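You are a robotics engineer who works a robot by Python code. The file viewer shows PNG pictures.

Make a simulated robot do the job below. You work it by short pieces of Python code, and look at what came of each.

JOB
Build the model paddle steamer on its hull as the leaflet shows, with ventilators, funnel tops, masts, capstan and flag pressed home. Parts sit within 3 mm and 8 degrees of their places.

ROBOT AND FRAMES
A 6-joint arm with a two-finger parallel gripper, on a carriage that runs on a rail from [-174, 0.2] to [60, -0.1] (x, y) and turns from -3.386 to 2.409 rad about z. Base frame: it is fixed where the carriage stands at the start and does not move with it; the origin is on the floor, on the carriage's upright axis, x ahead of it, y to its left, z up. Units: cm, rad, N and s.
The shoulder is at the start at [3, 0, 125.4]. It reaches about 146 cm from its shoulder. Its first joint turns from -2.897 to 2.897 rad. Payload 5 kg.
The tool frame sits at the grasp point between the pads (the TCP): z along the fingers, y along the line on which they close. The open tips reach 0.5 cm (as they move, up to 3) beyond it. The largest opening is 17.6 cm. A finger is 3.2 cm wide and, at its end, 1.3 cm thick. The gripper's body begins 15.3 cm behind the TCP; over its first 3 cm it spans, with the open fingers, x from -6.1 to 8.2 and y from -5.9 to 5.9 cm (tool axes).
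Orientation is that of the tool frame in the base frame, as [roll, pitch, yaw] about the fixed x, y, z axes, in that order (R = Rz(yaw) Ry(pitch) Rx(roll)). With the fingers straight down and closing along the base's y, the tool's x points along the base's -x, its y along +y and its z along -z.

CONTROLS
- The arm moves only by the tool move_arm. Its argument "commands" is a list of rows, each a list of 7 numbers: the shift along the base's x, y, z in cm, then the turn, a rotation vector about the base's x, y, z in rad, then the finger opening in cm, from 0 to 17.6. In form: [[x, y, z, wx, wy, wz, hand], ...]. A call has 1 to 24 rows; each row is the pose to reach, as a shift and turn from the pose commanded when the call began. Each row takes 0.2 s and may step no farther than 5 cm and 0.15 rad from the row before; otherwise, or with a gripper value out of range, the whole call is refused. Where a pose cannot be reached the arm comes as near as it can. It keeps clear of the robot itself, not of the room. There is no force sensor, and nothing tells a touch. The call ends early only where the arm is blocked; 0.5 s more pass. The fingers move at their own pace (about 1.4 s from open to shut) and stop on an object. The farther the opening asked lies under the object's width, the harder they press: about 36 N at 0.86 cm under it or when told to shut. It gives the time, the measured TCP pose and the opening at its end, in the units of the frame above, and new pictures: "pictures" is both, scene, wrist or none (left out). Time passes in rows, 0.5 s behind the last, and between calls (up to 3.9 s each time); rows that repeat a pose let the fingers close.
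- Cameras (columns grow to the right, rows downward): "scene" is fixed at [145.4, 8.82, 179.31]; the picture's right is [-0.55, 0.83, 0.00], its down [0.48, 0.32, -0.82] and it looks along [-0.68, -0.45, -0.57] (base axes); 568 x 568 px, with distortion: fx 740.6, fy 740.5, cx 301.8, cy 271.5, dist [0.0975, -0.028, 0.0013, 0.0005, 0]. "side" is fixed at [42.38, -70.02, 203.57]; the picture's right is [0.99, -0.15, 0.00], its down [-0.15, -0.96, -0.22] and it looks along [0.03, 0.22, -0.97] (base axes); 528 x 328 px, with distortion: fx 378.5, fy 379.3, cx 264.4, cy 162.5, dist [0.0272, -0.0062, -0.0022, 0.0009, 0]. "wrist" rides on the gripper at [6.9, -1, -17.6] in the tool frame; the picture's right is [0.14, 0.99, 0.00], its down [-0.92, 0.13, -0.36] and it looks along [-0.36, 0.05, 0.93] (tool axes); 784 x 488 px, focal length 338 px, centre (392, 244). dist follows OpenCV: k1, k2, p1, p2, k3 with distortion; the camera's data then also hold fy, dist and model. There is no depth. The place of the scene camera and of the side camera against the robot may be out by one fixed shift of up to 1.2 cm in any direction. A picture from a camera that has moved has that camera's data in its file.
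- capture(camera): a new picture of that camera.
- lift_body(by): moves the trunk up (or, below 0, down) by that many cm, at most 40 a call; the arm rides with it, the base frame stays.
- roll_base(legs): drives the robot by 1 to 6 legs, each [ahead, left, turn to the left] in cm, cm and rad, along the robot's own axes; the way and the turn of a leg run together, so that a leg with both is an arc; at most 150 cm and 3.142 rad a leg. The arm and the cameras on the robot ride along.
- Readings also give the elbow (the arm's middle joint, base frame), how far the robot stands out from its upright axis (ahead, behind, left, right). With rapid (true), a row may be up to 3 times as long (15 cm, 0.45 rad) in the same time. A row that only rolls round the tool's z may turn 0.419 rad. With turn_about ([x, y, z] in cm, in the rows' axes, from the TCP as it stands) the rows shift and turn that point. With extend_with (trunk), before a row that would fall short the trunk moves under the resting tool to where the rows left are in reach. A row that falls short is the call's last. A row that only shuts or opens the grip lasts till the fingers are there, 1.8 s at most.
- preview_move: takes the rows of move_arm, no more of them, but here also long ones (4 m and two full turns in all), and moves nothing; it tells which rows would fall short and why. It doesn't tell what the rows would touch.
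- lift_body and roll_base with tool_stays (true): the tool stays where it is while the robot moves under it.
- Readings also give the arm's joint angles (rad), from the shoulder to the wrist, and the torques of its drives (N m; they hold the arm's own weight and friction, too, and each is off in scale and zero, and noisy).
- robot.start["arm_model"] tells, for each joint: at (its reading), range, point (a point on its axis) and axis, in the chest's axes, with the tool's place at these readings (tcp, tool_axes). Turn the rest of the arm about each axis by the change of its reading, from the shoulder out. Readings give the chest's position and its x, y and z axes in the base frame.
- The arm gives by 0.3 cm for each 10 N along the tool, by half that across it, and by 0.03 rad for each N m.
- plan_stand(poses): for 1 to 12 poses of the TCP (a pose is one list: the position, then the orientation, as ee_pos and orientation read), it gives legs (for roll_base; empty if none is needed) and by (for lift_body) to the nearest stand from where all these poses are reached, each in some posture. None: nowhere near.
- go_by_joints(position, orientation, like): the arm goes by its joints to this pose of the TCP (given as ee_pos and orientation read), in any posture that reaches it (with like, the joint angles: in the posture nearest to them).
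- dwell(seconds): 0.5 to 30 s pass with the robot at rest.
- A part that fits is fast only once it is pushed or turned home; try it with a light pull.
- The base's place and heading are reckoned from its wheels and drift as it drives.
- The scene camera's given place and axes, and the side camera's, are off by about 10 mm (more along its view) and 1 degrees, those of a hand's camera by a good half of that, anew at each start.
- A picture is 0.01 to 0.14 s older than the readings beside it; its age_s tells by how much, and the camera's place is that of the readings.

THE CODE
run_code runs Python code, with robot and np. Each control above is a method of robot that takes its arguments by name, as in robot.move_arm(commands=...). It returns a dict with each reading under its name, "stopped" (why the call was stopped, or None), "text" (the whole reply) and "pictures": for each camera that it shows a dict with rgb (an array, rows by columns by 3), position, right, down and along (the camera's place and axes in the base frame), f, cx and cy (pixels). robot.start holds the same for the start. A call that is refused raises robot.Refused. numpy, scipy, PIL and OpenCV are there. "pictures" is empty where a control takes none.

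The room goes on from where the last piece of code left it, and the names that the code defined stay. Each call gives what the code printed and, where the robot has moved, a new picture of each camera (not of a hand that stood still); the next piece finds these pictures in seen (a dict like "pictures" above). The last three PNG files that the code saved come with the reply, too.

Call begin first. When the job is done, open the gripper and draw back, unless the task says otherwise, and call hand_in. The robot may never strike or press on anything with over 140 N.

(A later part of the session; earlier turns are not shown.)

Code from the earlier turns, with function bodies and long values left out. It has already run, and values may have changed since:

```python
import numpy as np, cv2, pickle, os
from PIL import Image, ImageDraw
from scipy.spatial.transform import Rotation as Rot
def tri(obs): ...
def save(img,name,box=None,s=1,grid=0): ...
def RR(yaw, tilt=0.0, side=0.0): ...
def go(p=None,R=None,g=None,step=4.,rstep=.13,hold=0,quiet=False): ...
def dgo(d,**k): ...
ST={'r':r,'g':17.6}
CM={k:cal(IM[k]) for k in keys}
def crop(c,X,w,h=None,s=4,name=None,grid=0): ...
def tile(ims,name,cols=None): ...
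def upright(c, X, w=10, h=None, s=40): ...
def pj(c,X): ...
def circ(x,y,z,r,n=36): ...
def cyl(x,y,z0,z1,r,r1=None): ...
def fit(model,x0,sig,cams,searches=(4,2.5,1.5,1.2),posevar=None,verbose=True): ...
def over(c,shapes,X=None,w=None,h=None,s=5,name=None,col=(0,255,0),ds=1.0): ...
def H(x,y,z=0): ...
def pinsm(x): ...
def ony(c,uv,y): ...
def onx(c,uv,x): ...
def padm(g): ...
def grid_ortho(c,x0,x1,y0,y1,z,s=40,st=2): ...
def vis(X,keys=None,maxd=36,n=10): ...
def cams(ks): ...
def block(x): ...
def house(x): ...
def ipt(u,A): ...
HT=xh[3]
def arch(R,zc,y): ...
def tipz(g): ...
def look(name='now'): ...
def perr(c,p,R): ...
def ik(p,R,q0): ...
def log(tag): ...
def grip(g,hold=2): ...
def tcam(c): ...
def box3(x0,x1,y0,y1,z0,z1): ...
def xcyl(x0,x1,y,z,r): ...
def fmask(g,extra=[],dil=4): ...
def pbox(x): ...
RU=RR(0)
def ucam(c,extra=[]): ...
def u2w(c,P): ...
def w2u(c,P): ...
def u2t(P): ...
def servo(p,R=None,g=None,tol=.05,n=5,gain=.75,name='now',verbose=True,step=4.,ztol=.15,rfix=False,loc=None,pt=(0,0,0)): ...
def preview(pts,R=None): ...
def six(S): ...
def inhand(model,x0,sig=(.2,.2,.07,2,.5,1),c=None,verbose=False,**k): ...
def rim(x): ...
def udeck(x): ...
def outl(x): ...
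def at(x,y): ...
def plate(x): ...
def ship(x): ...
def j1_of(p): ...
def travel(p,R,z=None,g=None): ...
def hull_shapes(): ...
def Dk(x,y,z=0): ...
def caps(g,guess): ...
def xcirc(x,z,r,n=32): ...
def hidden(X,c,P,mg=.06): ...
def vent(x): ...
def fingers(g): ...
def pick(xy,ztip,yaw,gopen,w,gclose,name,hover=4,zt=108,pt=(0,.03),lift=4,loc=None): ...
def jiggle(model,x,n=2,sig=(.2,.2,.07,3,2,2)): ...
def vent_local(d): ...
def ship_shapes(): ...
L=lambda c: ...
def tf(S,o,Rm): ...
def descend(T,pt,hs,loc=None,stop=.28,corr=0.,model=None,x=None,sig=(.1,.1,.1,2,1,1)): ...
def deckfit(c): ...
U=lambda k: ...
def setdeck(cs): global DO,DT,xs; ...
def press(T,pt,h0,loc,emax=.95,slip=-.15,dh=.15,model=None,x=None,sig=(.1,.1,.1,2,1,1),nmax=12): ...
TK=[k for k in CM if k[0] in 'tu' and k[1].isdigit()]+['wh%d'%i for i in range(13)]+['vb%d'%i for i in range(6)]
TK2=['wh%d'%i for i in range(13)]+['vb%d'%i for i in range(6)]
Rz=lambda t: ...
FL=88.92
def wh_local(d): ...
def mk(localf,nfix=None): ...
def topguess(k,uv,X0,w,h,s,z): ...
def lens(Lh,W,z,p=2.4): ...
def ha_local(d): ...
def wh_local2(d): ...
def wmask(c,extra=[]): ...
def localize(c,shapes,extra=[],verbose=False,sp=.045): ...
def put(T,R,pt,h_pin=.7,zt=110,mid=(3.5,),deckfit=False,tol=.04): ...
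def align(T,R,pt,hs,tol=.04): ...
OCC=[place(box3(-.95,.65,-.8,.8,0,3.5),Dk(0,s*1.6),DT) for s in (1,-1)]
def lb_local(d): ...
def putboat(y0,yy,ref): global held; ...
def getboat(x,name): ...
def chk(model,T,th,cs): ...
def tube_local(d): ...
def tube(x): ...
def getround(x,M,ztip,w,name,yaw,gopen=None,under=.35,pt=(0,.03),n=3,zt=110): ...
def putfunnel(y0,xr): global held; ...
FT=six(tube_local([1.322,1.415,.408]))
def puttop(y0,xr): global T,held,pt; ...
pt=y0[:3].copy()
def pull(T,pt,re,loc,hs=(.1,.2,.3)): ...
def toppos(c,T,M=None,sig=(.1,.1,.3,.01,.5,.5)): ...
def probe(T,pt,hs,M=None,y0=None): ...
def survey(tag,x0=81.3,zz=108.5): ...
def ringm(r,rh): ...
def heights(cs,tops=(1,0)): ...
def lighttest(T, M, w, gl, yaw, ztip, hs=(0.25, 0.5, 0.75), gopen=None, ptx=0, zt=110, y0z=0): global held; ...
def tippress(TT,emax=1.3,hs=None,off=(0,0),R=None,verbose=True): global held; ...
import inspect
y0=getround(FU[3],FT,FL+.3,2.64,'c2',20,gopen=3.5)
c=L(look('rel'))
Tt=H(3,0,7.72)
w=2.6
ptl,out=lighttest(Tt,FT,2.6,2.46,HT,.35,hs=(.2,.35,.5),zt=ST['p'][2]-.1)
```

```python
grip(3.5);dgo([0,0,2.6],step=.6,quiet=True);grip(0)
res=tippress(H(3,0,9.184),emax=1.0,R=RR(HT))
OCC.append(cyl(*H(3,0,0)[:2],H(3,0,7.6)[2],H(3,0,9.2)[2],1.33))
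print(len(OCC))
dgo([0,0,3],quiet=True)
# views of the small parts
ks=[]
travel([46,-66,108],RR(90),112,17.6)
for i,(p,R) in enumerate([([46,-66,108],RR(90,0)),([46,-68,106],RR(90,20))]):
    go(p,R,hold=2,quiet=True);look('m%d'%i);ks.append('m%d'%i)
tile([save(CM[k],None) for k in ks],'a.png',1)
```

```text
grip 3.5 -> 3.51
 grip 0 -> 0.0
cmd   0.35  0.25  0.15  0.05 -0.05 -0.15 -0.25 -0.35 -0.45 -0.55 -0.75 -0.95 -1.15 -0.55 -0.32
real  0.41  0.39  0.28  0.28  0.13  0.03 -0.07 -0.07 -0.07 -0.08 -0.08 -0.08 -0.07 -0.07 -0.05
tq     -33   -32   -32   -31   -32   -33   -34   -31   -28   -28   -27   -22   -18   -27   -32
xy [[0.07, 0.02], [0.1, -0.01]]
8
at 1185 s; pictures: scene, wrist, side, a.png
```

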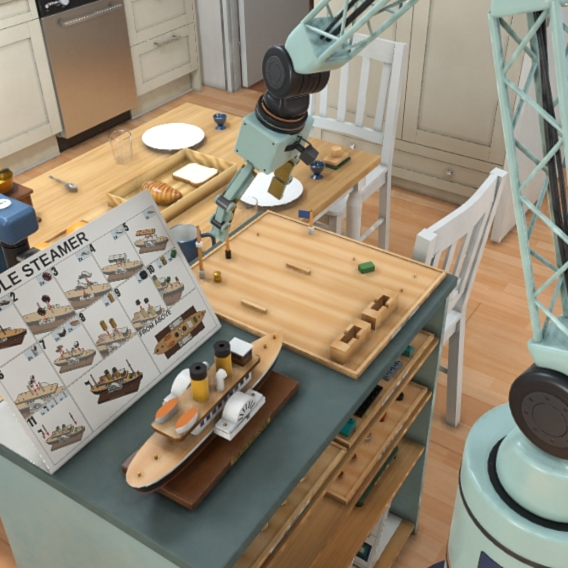

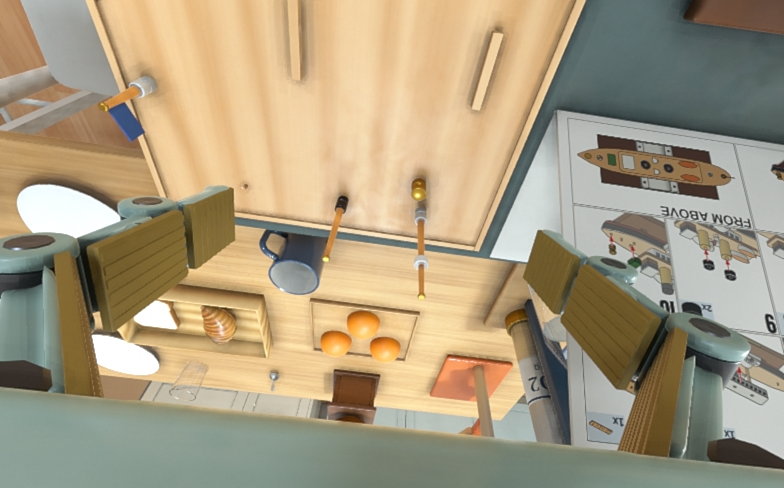

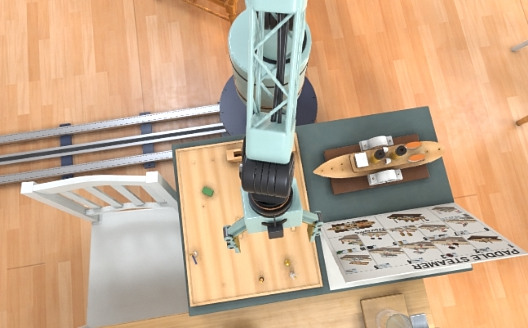

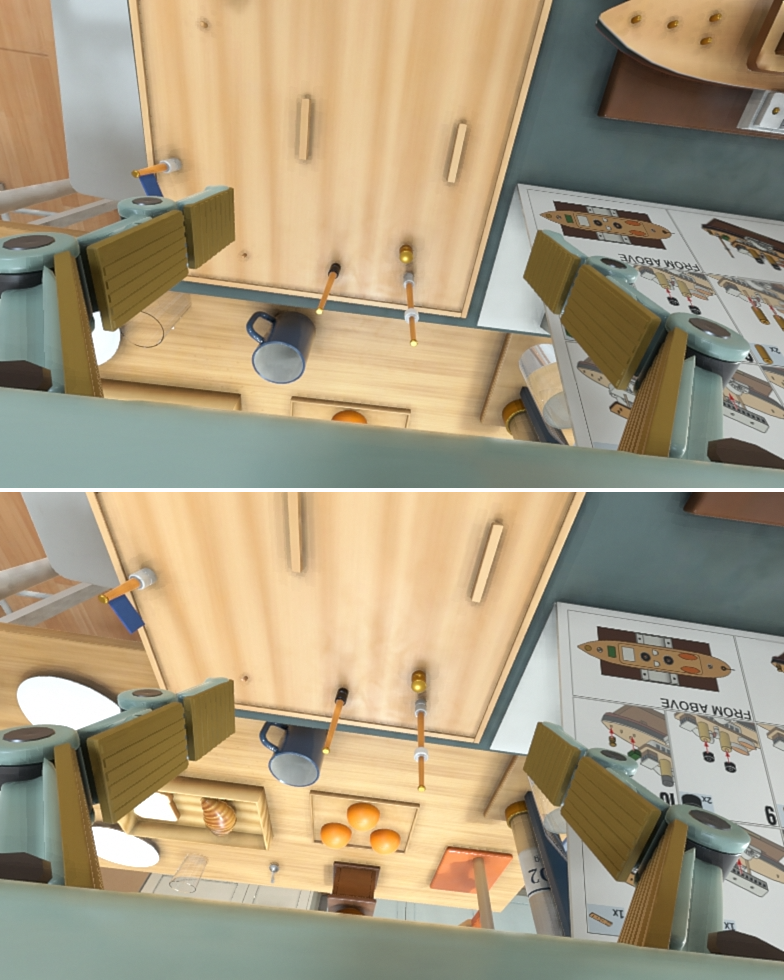

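```python
ims=[]
for X,hh in (((49.3,-73.5,90.2),5),((51.3,-76.5,94.5),15),((40.1,-76.4,94),15),((22.8,-67.3,92.3),10)):
    ks=vis(np.array(X),keys=list(TK)+[k for k in TK2 if k not in TK]+['m0','m1','r0'],n=8);print(X,ks)
X=(50.5,-75.3,94.5)
ks=vis(np.array(X),keys=list(TK)+[k for k in TK2 if k not in TK]+['m0','m1','r0'],n=12);print(ks)
tile([Image.fromarray(upright(CM[k],X,7,13,36)['rgb']) for k in ks],'a.png',6)
```

```text
(49.3, -73.5, 90.2) ['wh10', 't3', 'u7', 'u6', 't11', 't4', 'm1']
(51.3, -76.5, 94.5) ['t3', 'wh10', 't11', 't4', 'u6', 'u7', 'm1']
(40.1, -76.4, 94) ['wh9', 'u6', 'wh10', 't11', 't2', 'wh12', 'wh11', 't4']
(22.8, -67.3, 92.3) ['wh11', 'u5', 'wh12', 'u4', 'u8', 'wh10', 'wh8', 't10']
['t3', 'wh10', 't11', 't4', 'u6', 'u7', 'm1']
at 1185 s; pictures: a.png
```

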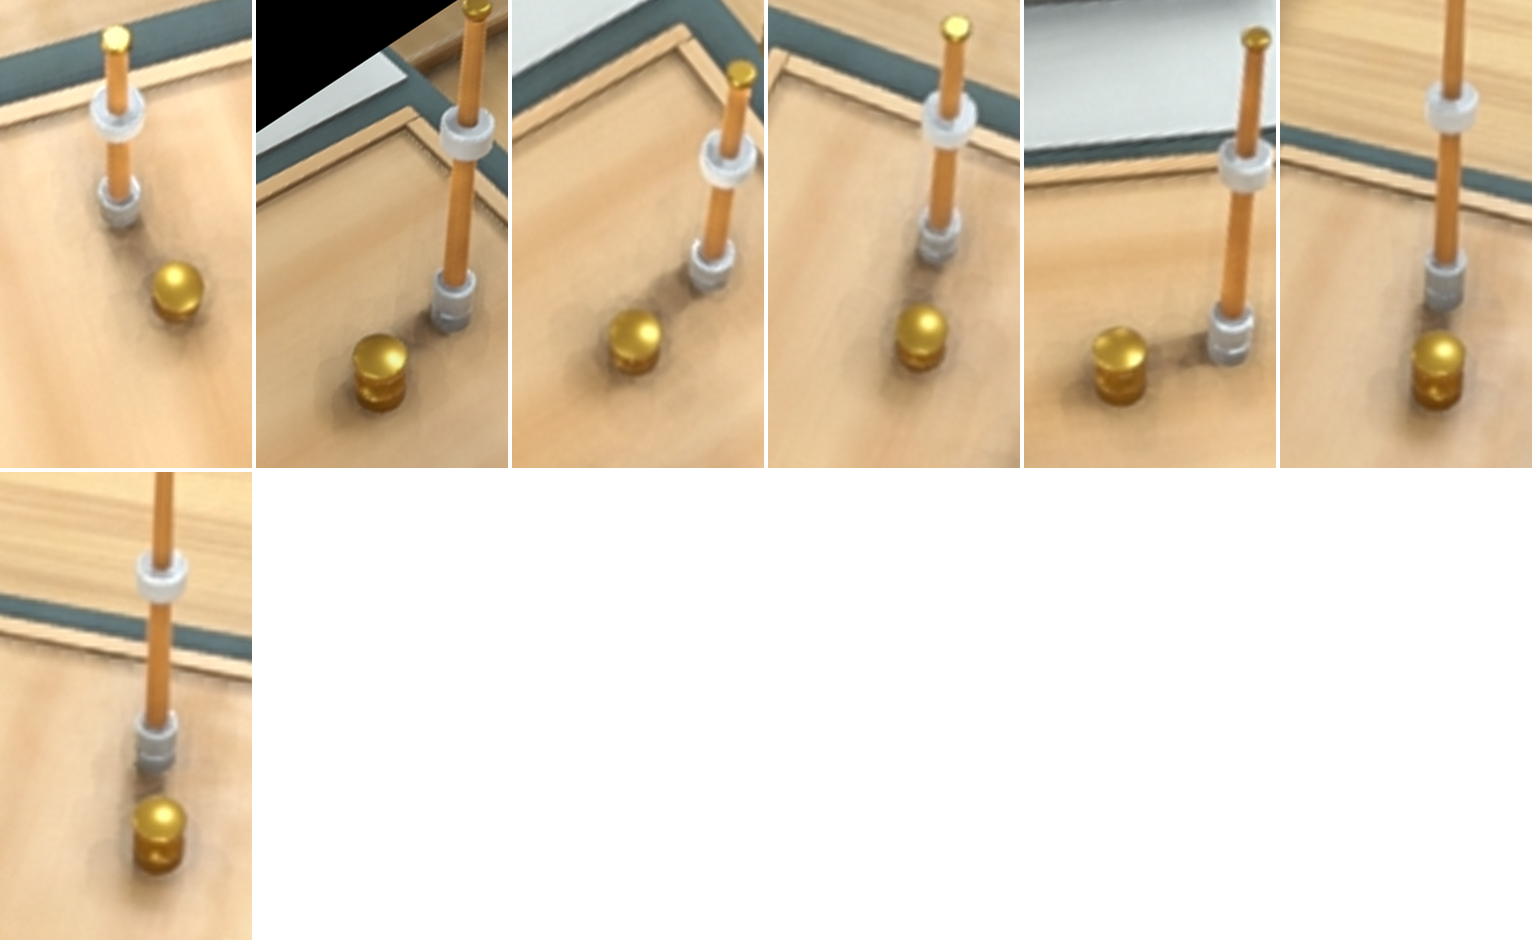

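```python
ks=['wh10','u7','u6','m1']
ims=[Image.fromarray(upright(CM[k],(49.3,-73.5,90.1),3.6,4,90)['rgb']) for k in ks]
ims+=[Image.fromarray(upright(CM[k],(51.3,-76.3,90.1),3.6,4,90)['rgb']) for k in ks]
ims+=[Image.fromarray(upright(CM[k],(40.1,-76.4,90.1),3.6,4,90)['rgb']) for k in ['wh9','wh11','u6','m1']]
tile(ims,'a.png',4)
tile([Image.fromarray(upright(CM[k],(40.1,-76.4,94),4,12,50)['rgb']) for k in ['wh9','u6','wh10','wh12','wh11','m1']],'b.png',6)
tile([Image.fromarray(upright(CM[k],(23,-68,92.3),7,9,45)['rgb']) for k in ['wh11','u5','wh12','u4','u8','wh10','wh8','m1']],'c.png',4)
for k in ks+['wh9','wh11']: print(k,CM[k]['position'])
```

```text
wh10 [ 34.516 -63.329 118.991]
u7 [ 43.832 -54.874 119.396]
u6 [ 29.453 -72.488 119.495]
m1 [ 45.704 -55.04  120.802]
wh9 [ 45.799 -71.821 115.797]
wh11 [ 18.735 -61.731 114.689]
at 1185 s; pictures: a.png, b.png, c.png
```

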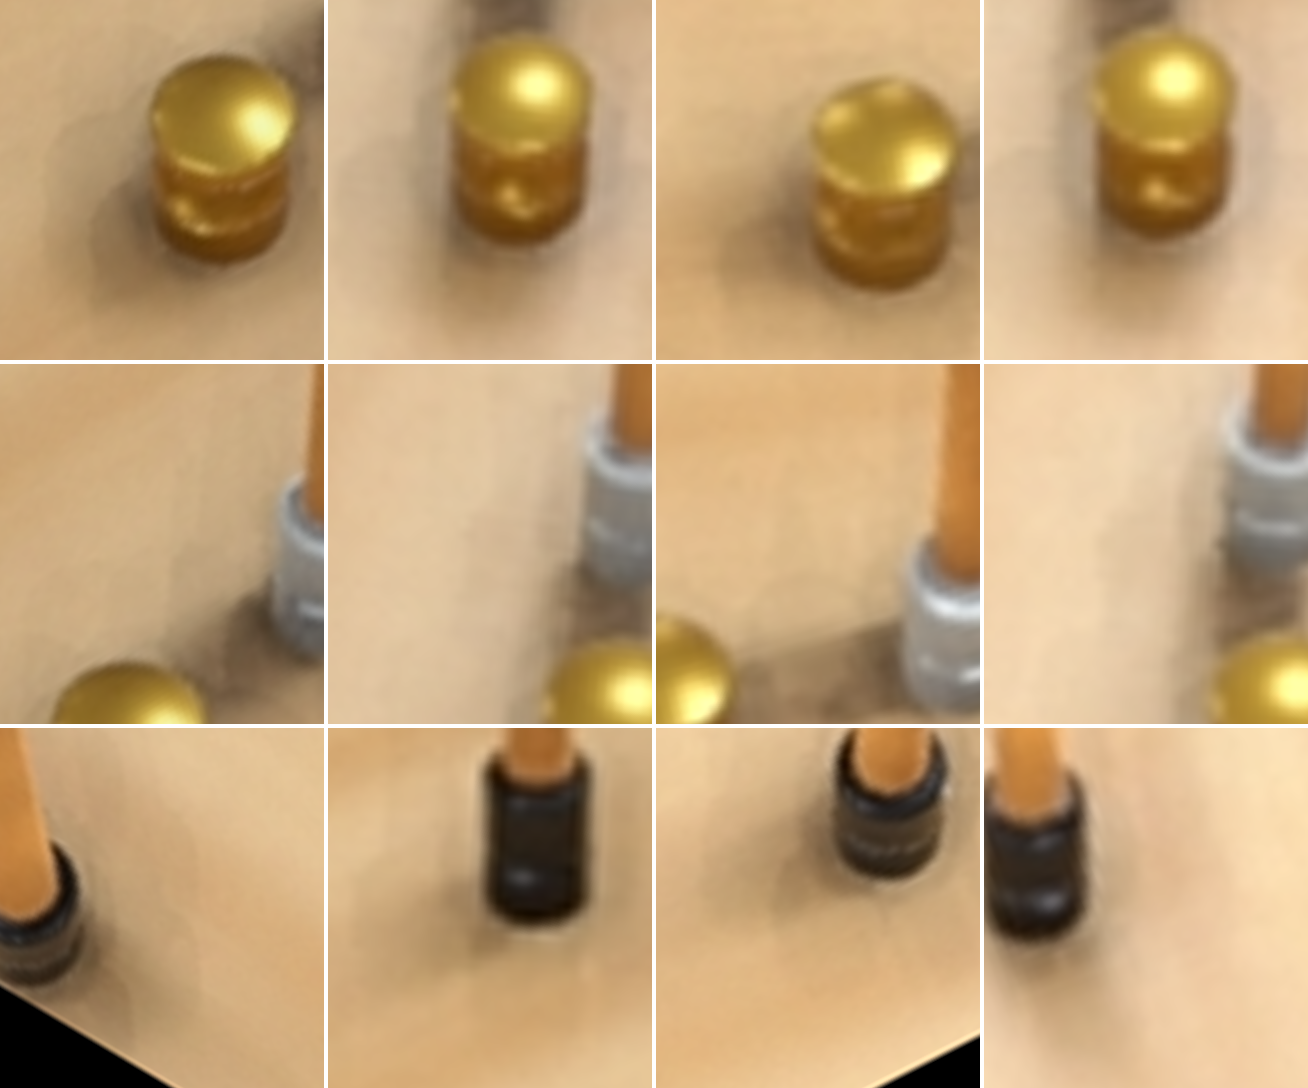

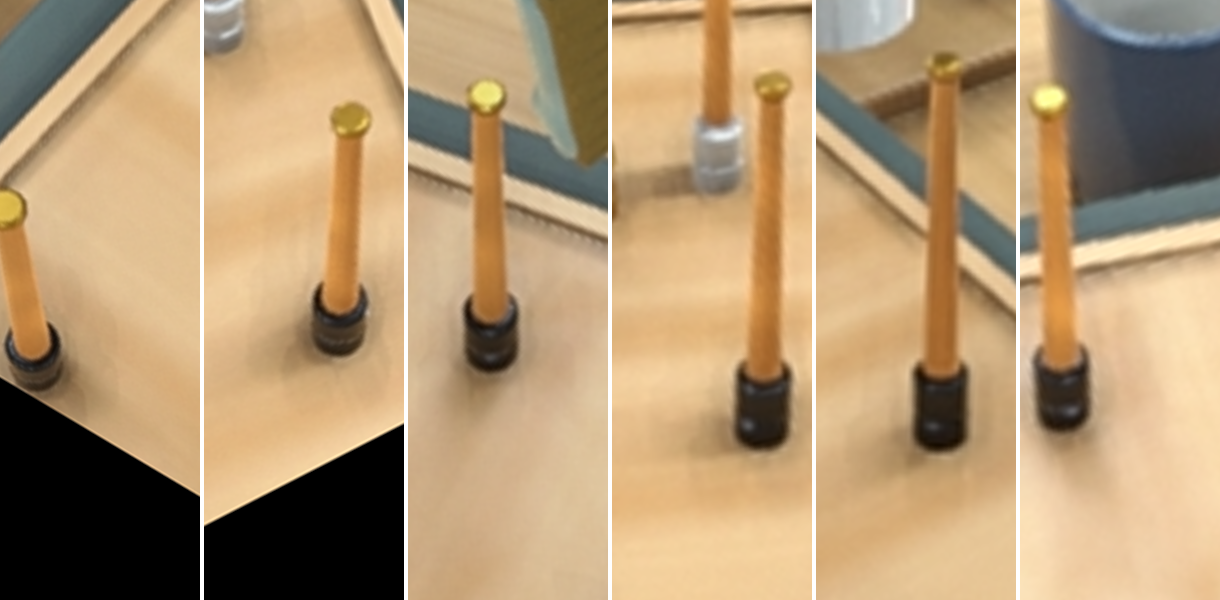

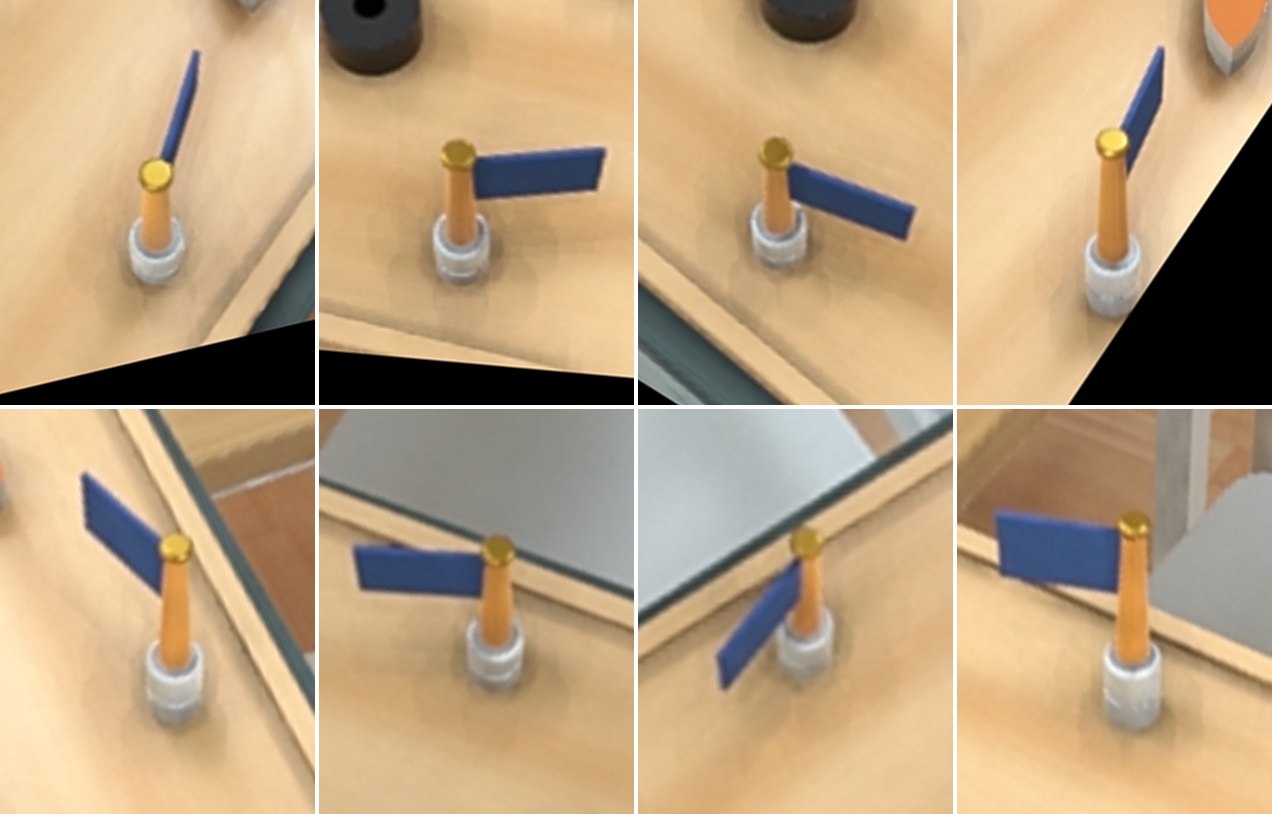

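```python
def tu(X,w,h,s,obs): 
    r=tri([(upright(CM[k],X,w,h,s),uv) for k,uv in obs.items()]);print(r);return r[0]
mm_top=tu((40.1,-76.4,94),4,12,50,dict(wh9=(8,208),u6=(146,119),wh10=(78,96),wh12=(160,86),wh11=(128,65),m1=(29,100)))
A=((23,-68,92.3),7,9,45)
fl_top=tu(*A,dict(wh11=(156,174),u5=(139,153),wh12=(137,152),u4=(155,142),u8=(176,139),wh10=(178,141),m1=(177,114)))
fl_c1=tu(*A,dict(wh11=(197,52),u5=(287,149),wh12=(276,208),u4=(204,47),u8=(84,65),wh10=(35,138),m1=(39,102)))
fl_c2=tu(*A,dict(u5=(279,189),wh12=(269,240),wh10=(41,180),m1=(43,165)))
A=((50.5,-75.3,94.5),7,13,36)
fm_top=tu(*A,dict(t3=(117,39),wh10=(222,6),t11=(229,73),t4=(188,28),u6=(232,38)))
cp_top=tu(*A,dict(t3=(178,288),wh10=(123,355),t11=(123,334),t4=(154,328),u6=(95,349),u7=(158,353),m1=(159,346)))
fm_nest=tu(*A,dict(t3=(117,107),wh10=(211,125),t11=(216,155),t4=(181,112),u6=(221,163)))
print(np.degrees(np.arctan2(*(fl_c1-fl_top)[[1,0]])),np.linalg.norm((fl_c1-fl_top)[:2]))
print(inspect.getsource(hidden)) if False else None
```

```text
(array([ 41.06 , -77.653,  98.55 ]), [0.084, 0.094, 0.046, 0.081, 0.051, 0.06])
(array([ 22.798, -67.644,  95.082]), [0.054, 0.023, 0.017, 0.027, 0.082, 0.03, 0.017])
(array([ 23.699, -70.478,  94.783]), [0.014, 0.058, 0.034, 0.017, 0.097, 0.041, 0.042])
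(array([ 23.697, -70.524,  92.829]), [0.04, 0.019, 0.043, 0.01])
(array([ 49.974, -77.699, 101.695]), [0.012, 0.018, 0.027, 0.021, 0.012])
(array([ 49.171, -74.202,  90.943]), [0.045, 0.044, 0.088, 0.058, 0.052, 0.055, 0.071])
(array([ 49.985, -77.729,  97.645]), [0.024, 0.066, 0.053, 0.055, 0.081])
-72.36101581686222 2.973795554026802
at 1185 s; pictures: none, as the robot has not moved
```

```python
ALLK=list(dict.fromkeys(list(TK)+list(TK2)+['m0','m1','r0']))
def hid(*Ps,mg=.06):
    def f(X,c):
        ok=np.ones(len(X),bool)
        for P in Ps: ok&=~hidden(X,c,P,mg)
        return ok
    return f
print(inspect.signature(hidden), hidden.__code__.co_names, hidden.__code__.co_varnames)
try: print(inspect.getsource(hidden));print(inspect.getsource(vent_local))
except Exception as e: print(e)
```

```text
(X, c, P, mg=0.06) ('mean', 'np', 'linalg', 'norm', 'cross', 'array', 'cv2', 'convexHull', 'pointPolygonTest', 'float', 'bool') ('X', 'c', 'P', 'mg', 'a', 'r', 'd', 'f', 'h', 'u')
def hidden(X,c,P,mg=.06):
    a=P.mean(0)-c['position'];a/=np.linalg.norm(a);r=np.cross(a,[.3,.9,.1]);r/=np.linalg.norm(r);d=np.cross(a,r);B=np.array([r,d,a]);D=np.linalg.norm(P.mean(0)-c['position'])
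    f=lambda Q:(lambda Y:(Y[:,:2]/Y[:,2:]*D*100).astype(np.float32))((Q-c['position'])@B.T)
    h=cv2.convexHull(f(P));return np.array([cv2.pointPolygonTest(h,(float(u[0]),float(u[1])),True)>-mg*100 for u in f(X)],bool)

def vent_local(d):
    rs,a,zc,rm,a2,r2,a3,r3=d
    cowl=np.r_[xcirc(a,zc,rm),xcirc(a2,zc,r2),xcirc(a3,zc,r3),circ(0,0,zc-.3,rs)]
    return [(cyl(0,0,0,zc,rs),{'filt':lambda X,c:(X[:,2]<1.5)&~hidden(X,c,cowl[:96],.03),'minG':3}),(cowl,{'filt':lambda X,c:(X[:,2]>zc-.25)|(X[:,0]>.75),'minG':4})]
at 1185 s; pictures: none, as the robot has not moved
```

```python
def cap_local(d):
    rb,rt,zt,ht=d
    top=np.r_[circ(0,0,zt-.12,rt),circ(0,0,zt,rt),circ(0,0,zt+.7*(ht-zt),rt*.55)]
    base=cyl(0,0,0,.7,rb)
    return [(top,{'minG':4}),(base,{'filt':lambda X,c:(X[:,2]<.69)&~hidden(X,c,top,.05),'minG':4})]
def rnd(lf): return lambda x:tf(lf(x[3:]),np.array(x[:3]),np.eye(3))
def mast_local(d,nest=False):
    rf,hf,r0,r1,ht,rc=d[:6]
    foot=cyl(0,0,0,hf,rf);pole=cyl(0,0,hf,ht-.3,r0,r1);cap=np.r_[circ(0,0,ht-.3,rc*.9),circ(0,0,ht-.15,rc),circ(0,0,ht,rc*.75)]
    if nest:
        rn,z0,z1=d[6:9];N=cyl(0,0,z0,z1,rn)
        return [(foot,{'filt':hid(pole,N,mg=.08),'minG':4}),(pole,{'filt':lambda X,c:(X[:,2]>hf+.1)&(X[:,2]<ht-.4)&hid(cap)(X,c)&((X[:,2]>z1+1.8)|hid(N)(X,c)),'minG':4}),(cap,{'filt':lambda X,c:(X[:,2]>ht-.2)|hid(pole)(X,c),'minG':4}),(N,{'filt':hid(pole,cap,mg=.08),'minG':4})]
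    return [(foot,{'filt':hid(pole,cap,mg=.08),'minG':4}),(pole,{'filt':lambda X,c:(X[:,2]>hf+.1)&(X[:,2]<ht-.4)&hid(cap)(X,c),'minG':4}),(cap,{'filt':lambda X,c:(X[:,2]>ht-.2)|hid(pole)(X,c),'minG':4})]
def six2(lf): return lambda x:tf(lf(x[5:]),np.array(x[:3]),Rot.from_euler('xy',x[3:5],degrees=True).as_matrix())
kc=vis(cp_top,keys=ALLK,maxd=42,n=10);print(kc)
xcp=fit(rnd(cap_local),[49.17,-74.2,FL,.74,.78,1.85,2.1],[.2,.2,.03,.1,.1,.3,.1],cams(kc),searches=(3,2,1.5,1.2),posevar=.03)
ims=[over(c,rnd(cap_local)(xcp),xcp[:3]+[0,0,1],50,50,5) for c in fit.cams[:6]]
km=vis(mm_top-[0,0,4],keys=ALLK,maxd=42,n=10);print(km)
xmm=fit(six2(mast_local),[41.06,-77.65,FL,0,0,.58,2.0,.38,.25,9.7,.35],[.2,.2,.1,1,1,.1,.3,.1,.1,.3,.1],cams(km),searches=(3,2,1.5,1.2),posevar=.03)
ims2=[over(c,six2(mast_local)(xmm),xmm[:3]+[0,0,5],110,110,3) for c in fit.cams[:8]]
kf=vis(fm_top-[0,0,6],keys=ALLK,maxd=42,n=10);print(kf)
fml=lambda d:mast_local(d,True)
xfm=fit(six2(fml),[49.98,-77.7,FL,0,0,.58,2.0,.38,.25,12.8,.35,.7,7.8,8.7],[.2,.2,.1,1,1,.1,.3,.1,.1,.3,.1,.1,.3,.3],cams(kf),searches=(3,2,1.5,1.2),posevar=.03)
ims3=[over(c,six2(fml)(xfm),xfm[:3]+[0,0,6.5],150,150,2.5) for c in fit.cams[:8]]
tile(ims,'a.png',6);tile(ims2,'b.png',4);tile(ims3,'c.png',4)
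```

```text
['wh10', 't3', 'u6', 'u7', 't11', 't4', 'm1', 'm0', 'u8', 'wh11']
fit [ 49.191 -74.214  88.941   0.788   0.77    1.979   2.1  ] 
 sd [0.015 0.016 0.024 0.008 0.005 0.021 0.1  ] n 502 med 0.17
['wh9', 'u6', 'wh10', 't11', 't2', 't4', 't3', 'wh12', 'u7', 'wh11']
fit [ 41.032 -77.628  88.986   0.003  -0.033   0.614   1.897   0.367   0.213   9.707   0.351] 
 sd [0.014 0.017 0.036 0.053 0.045 0.004 0.044 0.006 0.005 0.027 0.005] n 1036 med 0.13
['t3', 'wh10', 't11', 'u6', 't4', 'u7', 'm1', 'm0', 't10', 't0']
fit [ 50.036 -77.723  88.981   0.013  -0.047   0.643   1.471   0.365   0.226  12.7     0.344   0.703   8.061   8.763] 
 sd [0.016 0.021 0.043 0.054 0.041 0.008 0.071 0.004 0.004 0.033 0.007 0.005 0.035 0.032] n 1346 med 0.13
at 1185 s; pictures: a.png, b.png, c.png
```

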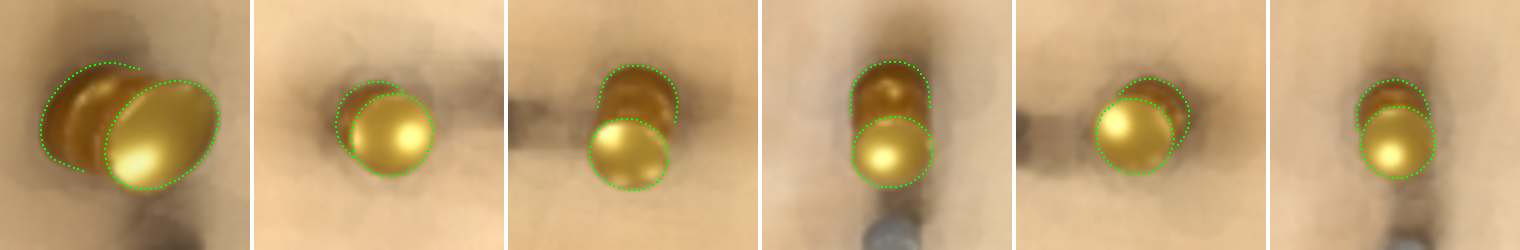

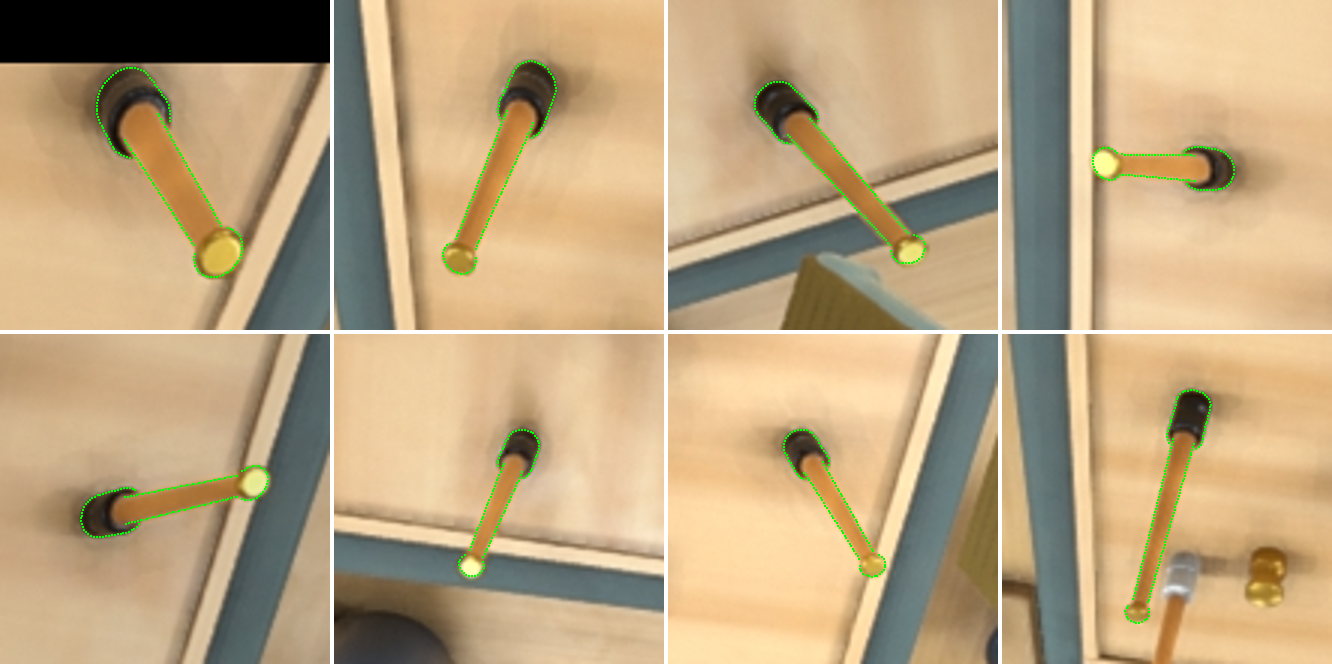

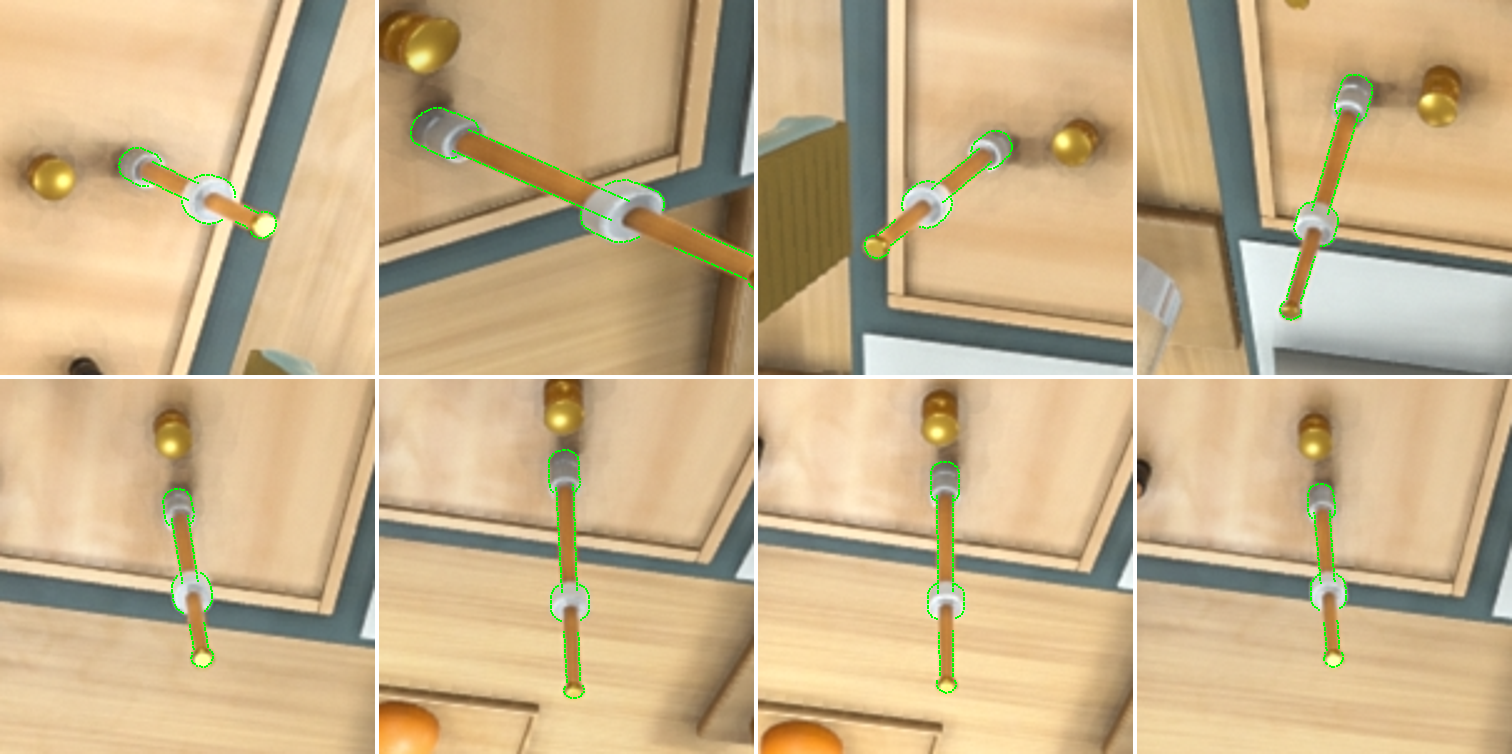

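```python
def getpart(x,M,ztip,w,name,yaw,gopen=None,under=.35,pt=(0,.03),n=2,zt=110,hover=4,th=0,sg=(.2,.2,.04,.01,.3,.3),box=(100,110,4,1.5)):
    c=pick(x[:2],ztip,yaw,gopen or w+1.1,w,w-under,name,zt=zt,pt=pt,hover=hover)
    o=w2u(c,x[:3]);print(o)
    ya=inhand(M,[*w2u(CM[name+'a'],x[:3]),th,0,0],sig=sg,c=CM[name+'a'])
    yb=inhand(M,[*o,th,0,0],sig=sg,c=c)
    dgo([0,0,.45],step=.15,quiet=True)
    for i in range(n):
        for d in ([0,0,.15],[0,0,-.15]): dgo(d,step=.1,hold=2,quiet=True)
        look();yc=inhand(M,yb,sig=(.2,.2,.2,sg[3],1,1))
    tile([over(ucam(CM[k]),M(y),o+[0,0,box[3]],*box[:3]) for k,y in ((name+'a',ya),(name+'b',yb),('now',yc))],'a.png')
    return yb
CP=six(cap_local(xcp[3:]))
ks=[k for k in CM if CM[k].get('rgb') is not None and k in('now',)]
c=CM['c2a'] if False else None
best=[]
for k,c in CM.items():
    if 'position' in c and c.get('rgb') is not None:
        u=pj(c,np.array([[82.,-68.5,93]]))[0];d=np.linalg.norm(c['position']-[82,-68.5,93])
        if (np.array([82.,-68.5,93])-c['position'])@c['along']>0 and 150<u[0]<640 and 60<u[1]<300: best.append((round(d,1),k))
print(sorted(best)[:20])
```

```text
[(np.float64(27.5), 'w1f'), (np.float64(27.6), 'leaf2'), (np.float64(27.7), 'w1e'), (np.float64(28.4), 'w1d'), (np.float64(28.7), 'leaf3'), (np.float64(29.9), 'leaf1'), (np.float64(31.0), 'w1g'), (np.float64(36.1), 'k0'), (np.float64(36.5), 'm3'), (np.float64(36.7), 'k3'), (np.float64(37.3), 'rel'), (np.float64(37.5), 'h10'), (np.float64(38.1), 'h18'), (np.float64(38.2), 'h4'), (np.float64(38.6), 's1_0'), (np.float64(38.8), 's2_0'), (np.float64(39.2), 'k4'), (np.float64(39.4), 'h7'), (np.float64(39.6), 'm4'), (np.float64(39.7), 'now')]
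at 1185 s; pictures: none, as the robot has not moved
```

```python
def leafrect(c,x0,x1,s0,s1,s=45):
    o=np.array([0,-65.6,88.]);v=np.array([0,-15.1,25.5]);v/=np.linalg.norm(v)
    U,V=np.meshgrid(x1-np.arange(int((x1-x0)*s))/s,s1-np.arange(int((s1-s0)*s))/s)
    P=o+U[...,None]*[1,0,0]+V[...,None]*v
    uv=pj(c,P.reshape(-1,3)).reshape(*U.shape,2).astype(np.float32)
    return Image.fromarray(cv2.remap(c['rgb'],uv[...,0],uv[...,1],cv2.INTER_CUBIC))
tile([leafrect(CM[k],59,103,-1,19,32) for k in ('leaf2','leaf3')],'a.png',1)
tile([leafrect(CM[k],59,103,-1,19,32) for k in ('leaf1',)],'b.png',1)
```

```text
at 1185 s; pictures: a.png, b.png
```

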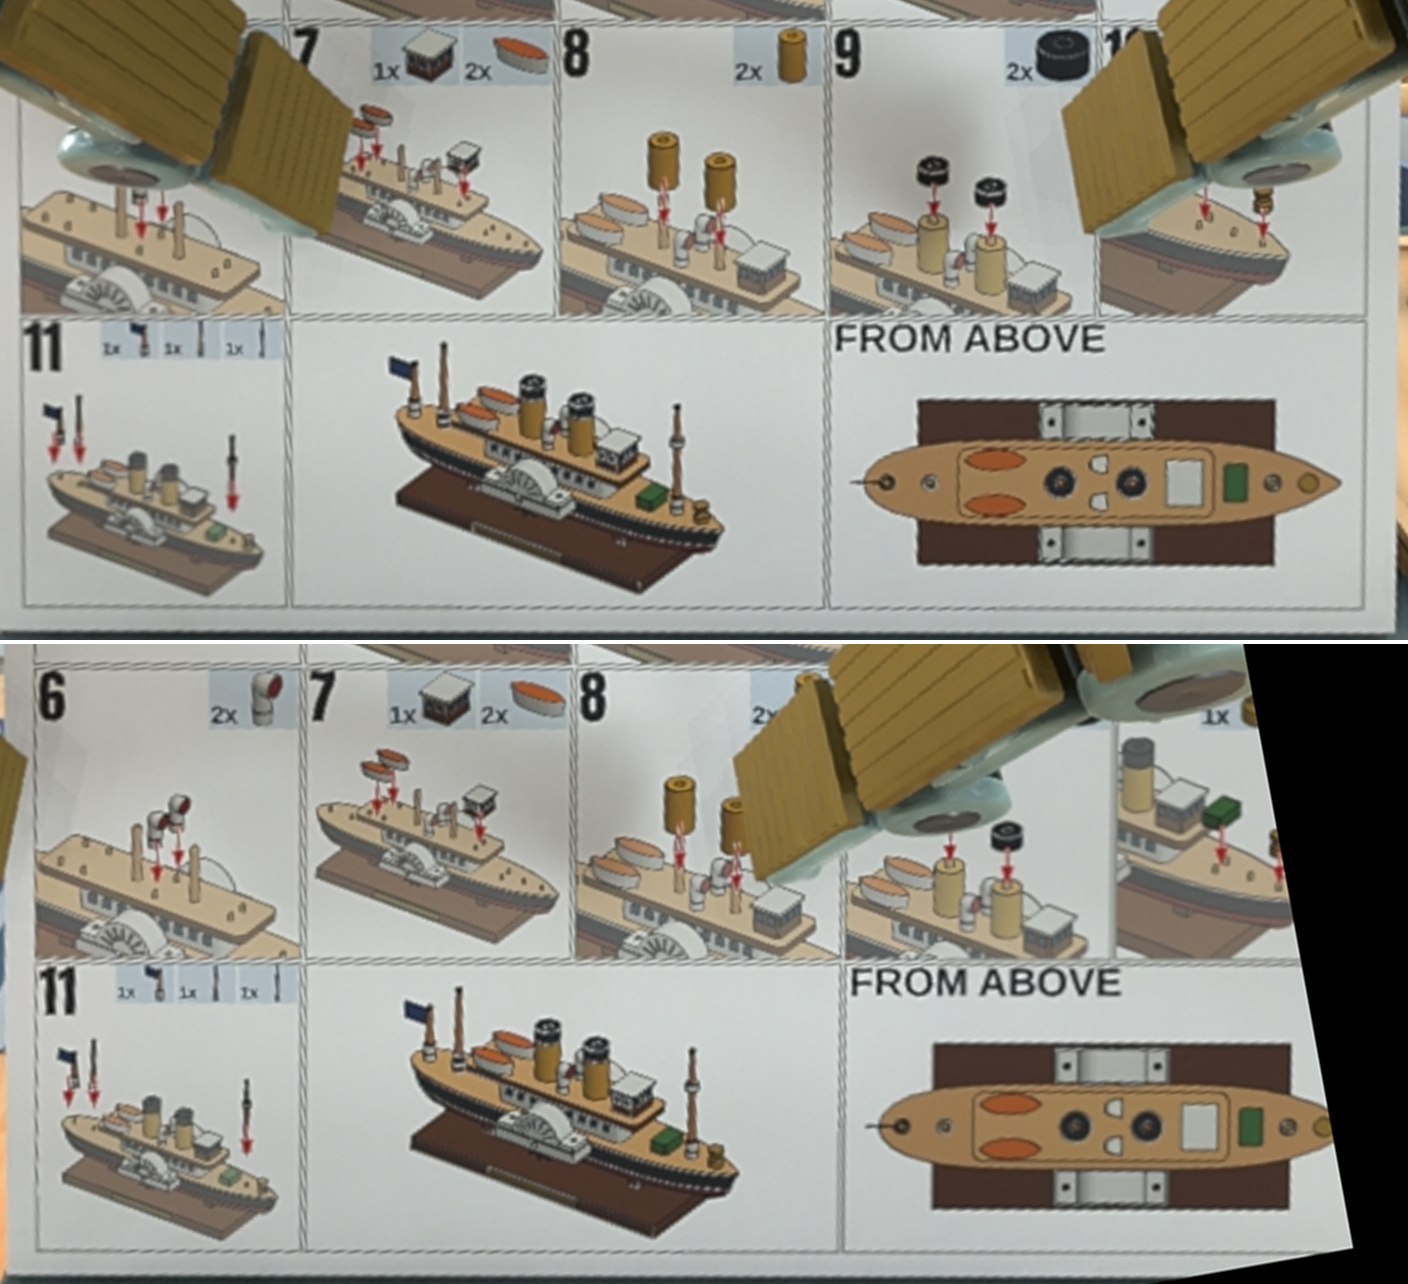

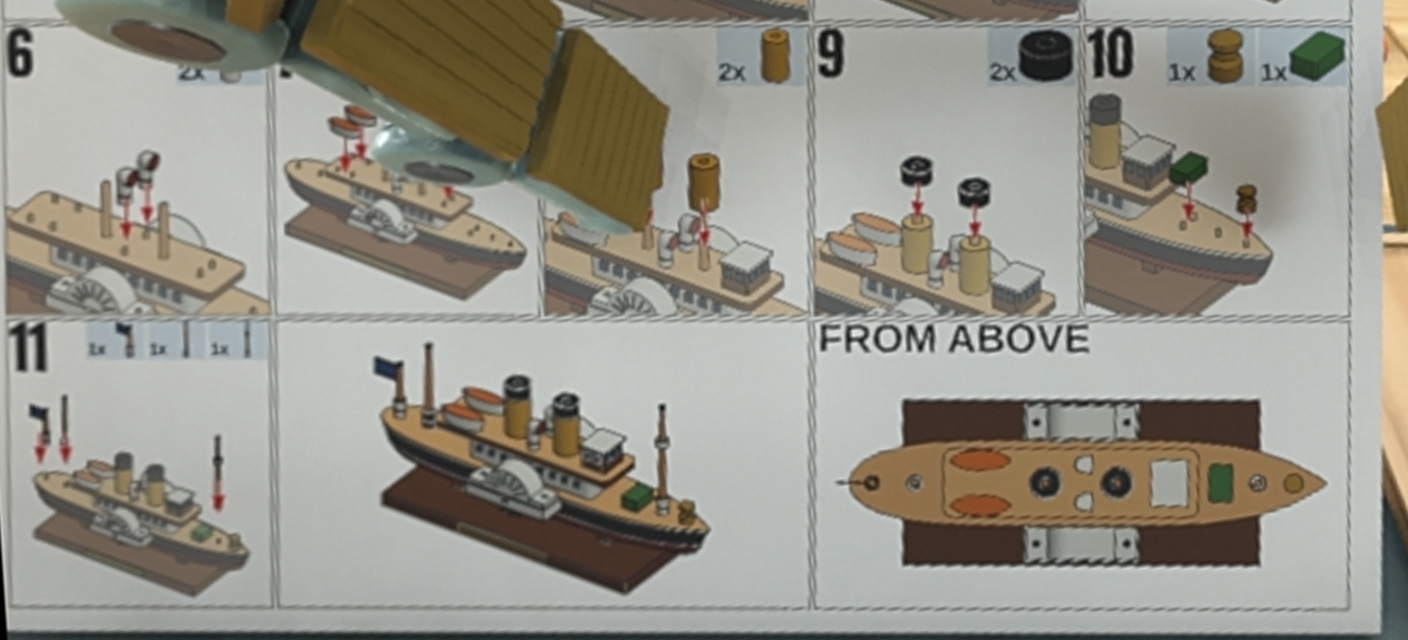

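```python
go([46,-66,110],RR(90),2.7,quiet=True)
y0=getpart(xcp,CP,FL+.4,1.54,'cp',104,gopen=2.5,pt=(-.3,.03),hover=4,zt=109,box=(70,80,5,1))
```

```text
servo 2 z 96.01 e [0.05 0.   0.14] er [-4.9  2.8 -0.2] off [ 0.14 -0.06  0.1 ] gap 2.47
 servo 2 z 93.01 e [0.09 0.06 0.  ] er [-4.8  2.  -0.5] off [-0.01 -0.04 -0.01] gap 2.47
 servo 2 z 92.01 e [-0.02  0.01  0.01] er [-4.5  2.  -0.6] off [-0.04 -0.1  -0.01] gap 2.47
 grip 1.8900000000000001 -> 1.87
 grip 1.19 -> 1.61
[-0.304  0.    -3.073]
  inhand [-0.332 -0.023 -3.074  0.    -0.036 -0.006] gap 2.47
  inhand [-0.324  0.023 -3.068  0.     0.031 -0.071] gap 1.61
  inhand [-0.287  0.034 -2.968  0.     0.028 -0.439] gap 1.61
  inhand [-0.291  0.036 -2.985  0.     0.059 -0.44 ] gap 1.61
at 1202 s; pictures: scene, wrist, side, a.png
```

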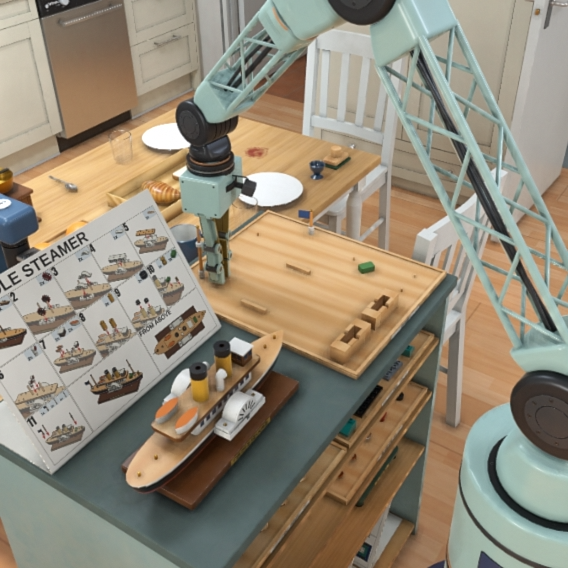

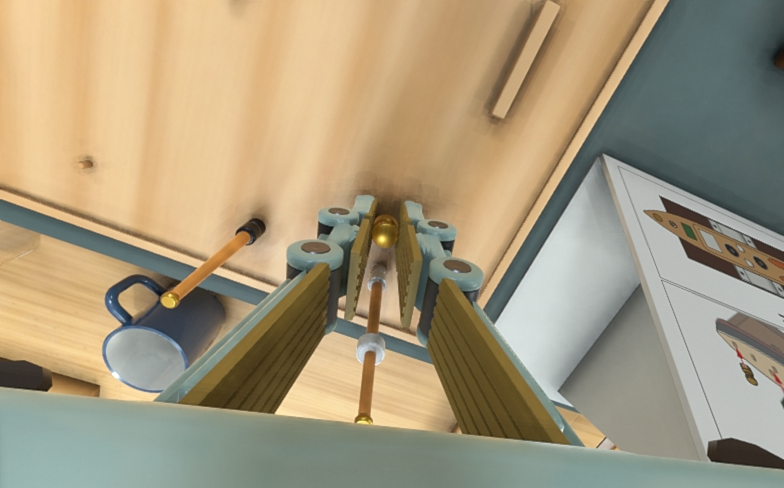

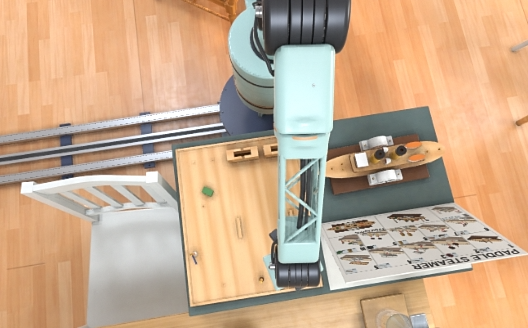

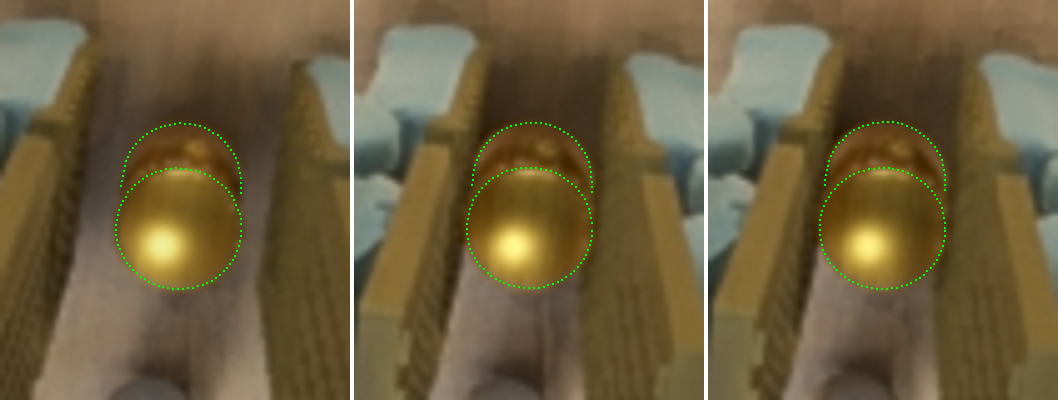

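```python
dgo([0,0,3],step=.5,quiet=True);look();assert CM['now']['gap']>1.4
sg_=(.2,.2,.03,.01,.3,.3)
y1=inhand(CP,y0,sig=sg_)
pt=np.array(y0[:3]);R=RR(HT);T=H(-17.8,0,0)
held=[u2t(cyl(pt[0],pt[1],pt[2],pt[2]+2.15,.85))]
put(T,R,pt,mid=(3.5,),zt=110)
c=align(T,R,pt,(3.5,1.3));y=inhand(CP,y0,sig=sg_)
over(c,ship_shapes()+tf(CP(y),c['p'],c['R']@RU.T),T+[4,0,1],260,300,3,'a.png');print(c['dloc'])
```

```text
inhand [-0.338  0.032 -3.068  0.     0.038 -0.057] gap 1.61
 servo 1 z 98.05 e [0.04 0.03 0.03] er [ 3.1  1.4 -3.6] off [ 0.07 -0.17  0.08] gap 1.61
 servo 6 z 95.85 e [-0.03  0.03 -0.02] er [ 1.2  0.9 -4.2] off [ 0.02 -0.1  -0.03] gap 1.61
  inhand [-0.326  0.036 -3.067 -0.     0.045 -0.175] gap 1.61
[-0.062 -0.001  0.012]
at 1216 s; pictures: scene, wrist, side, a.png
```

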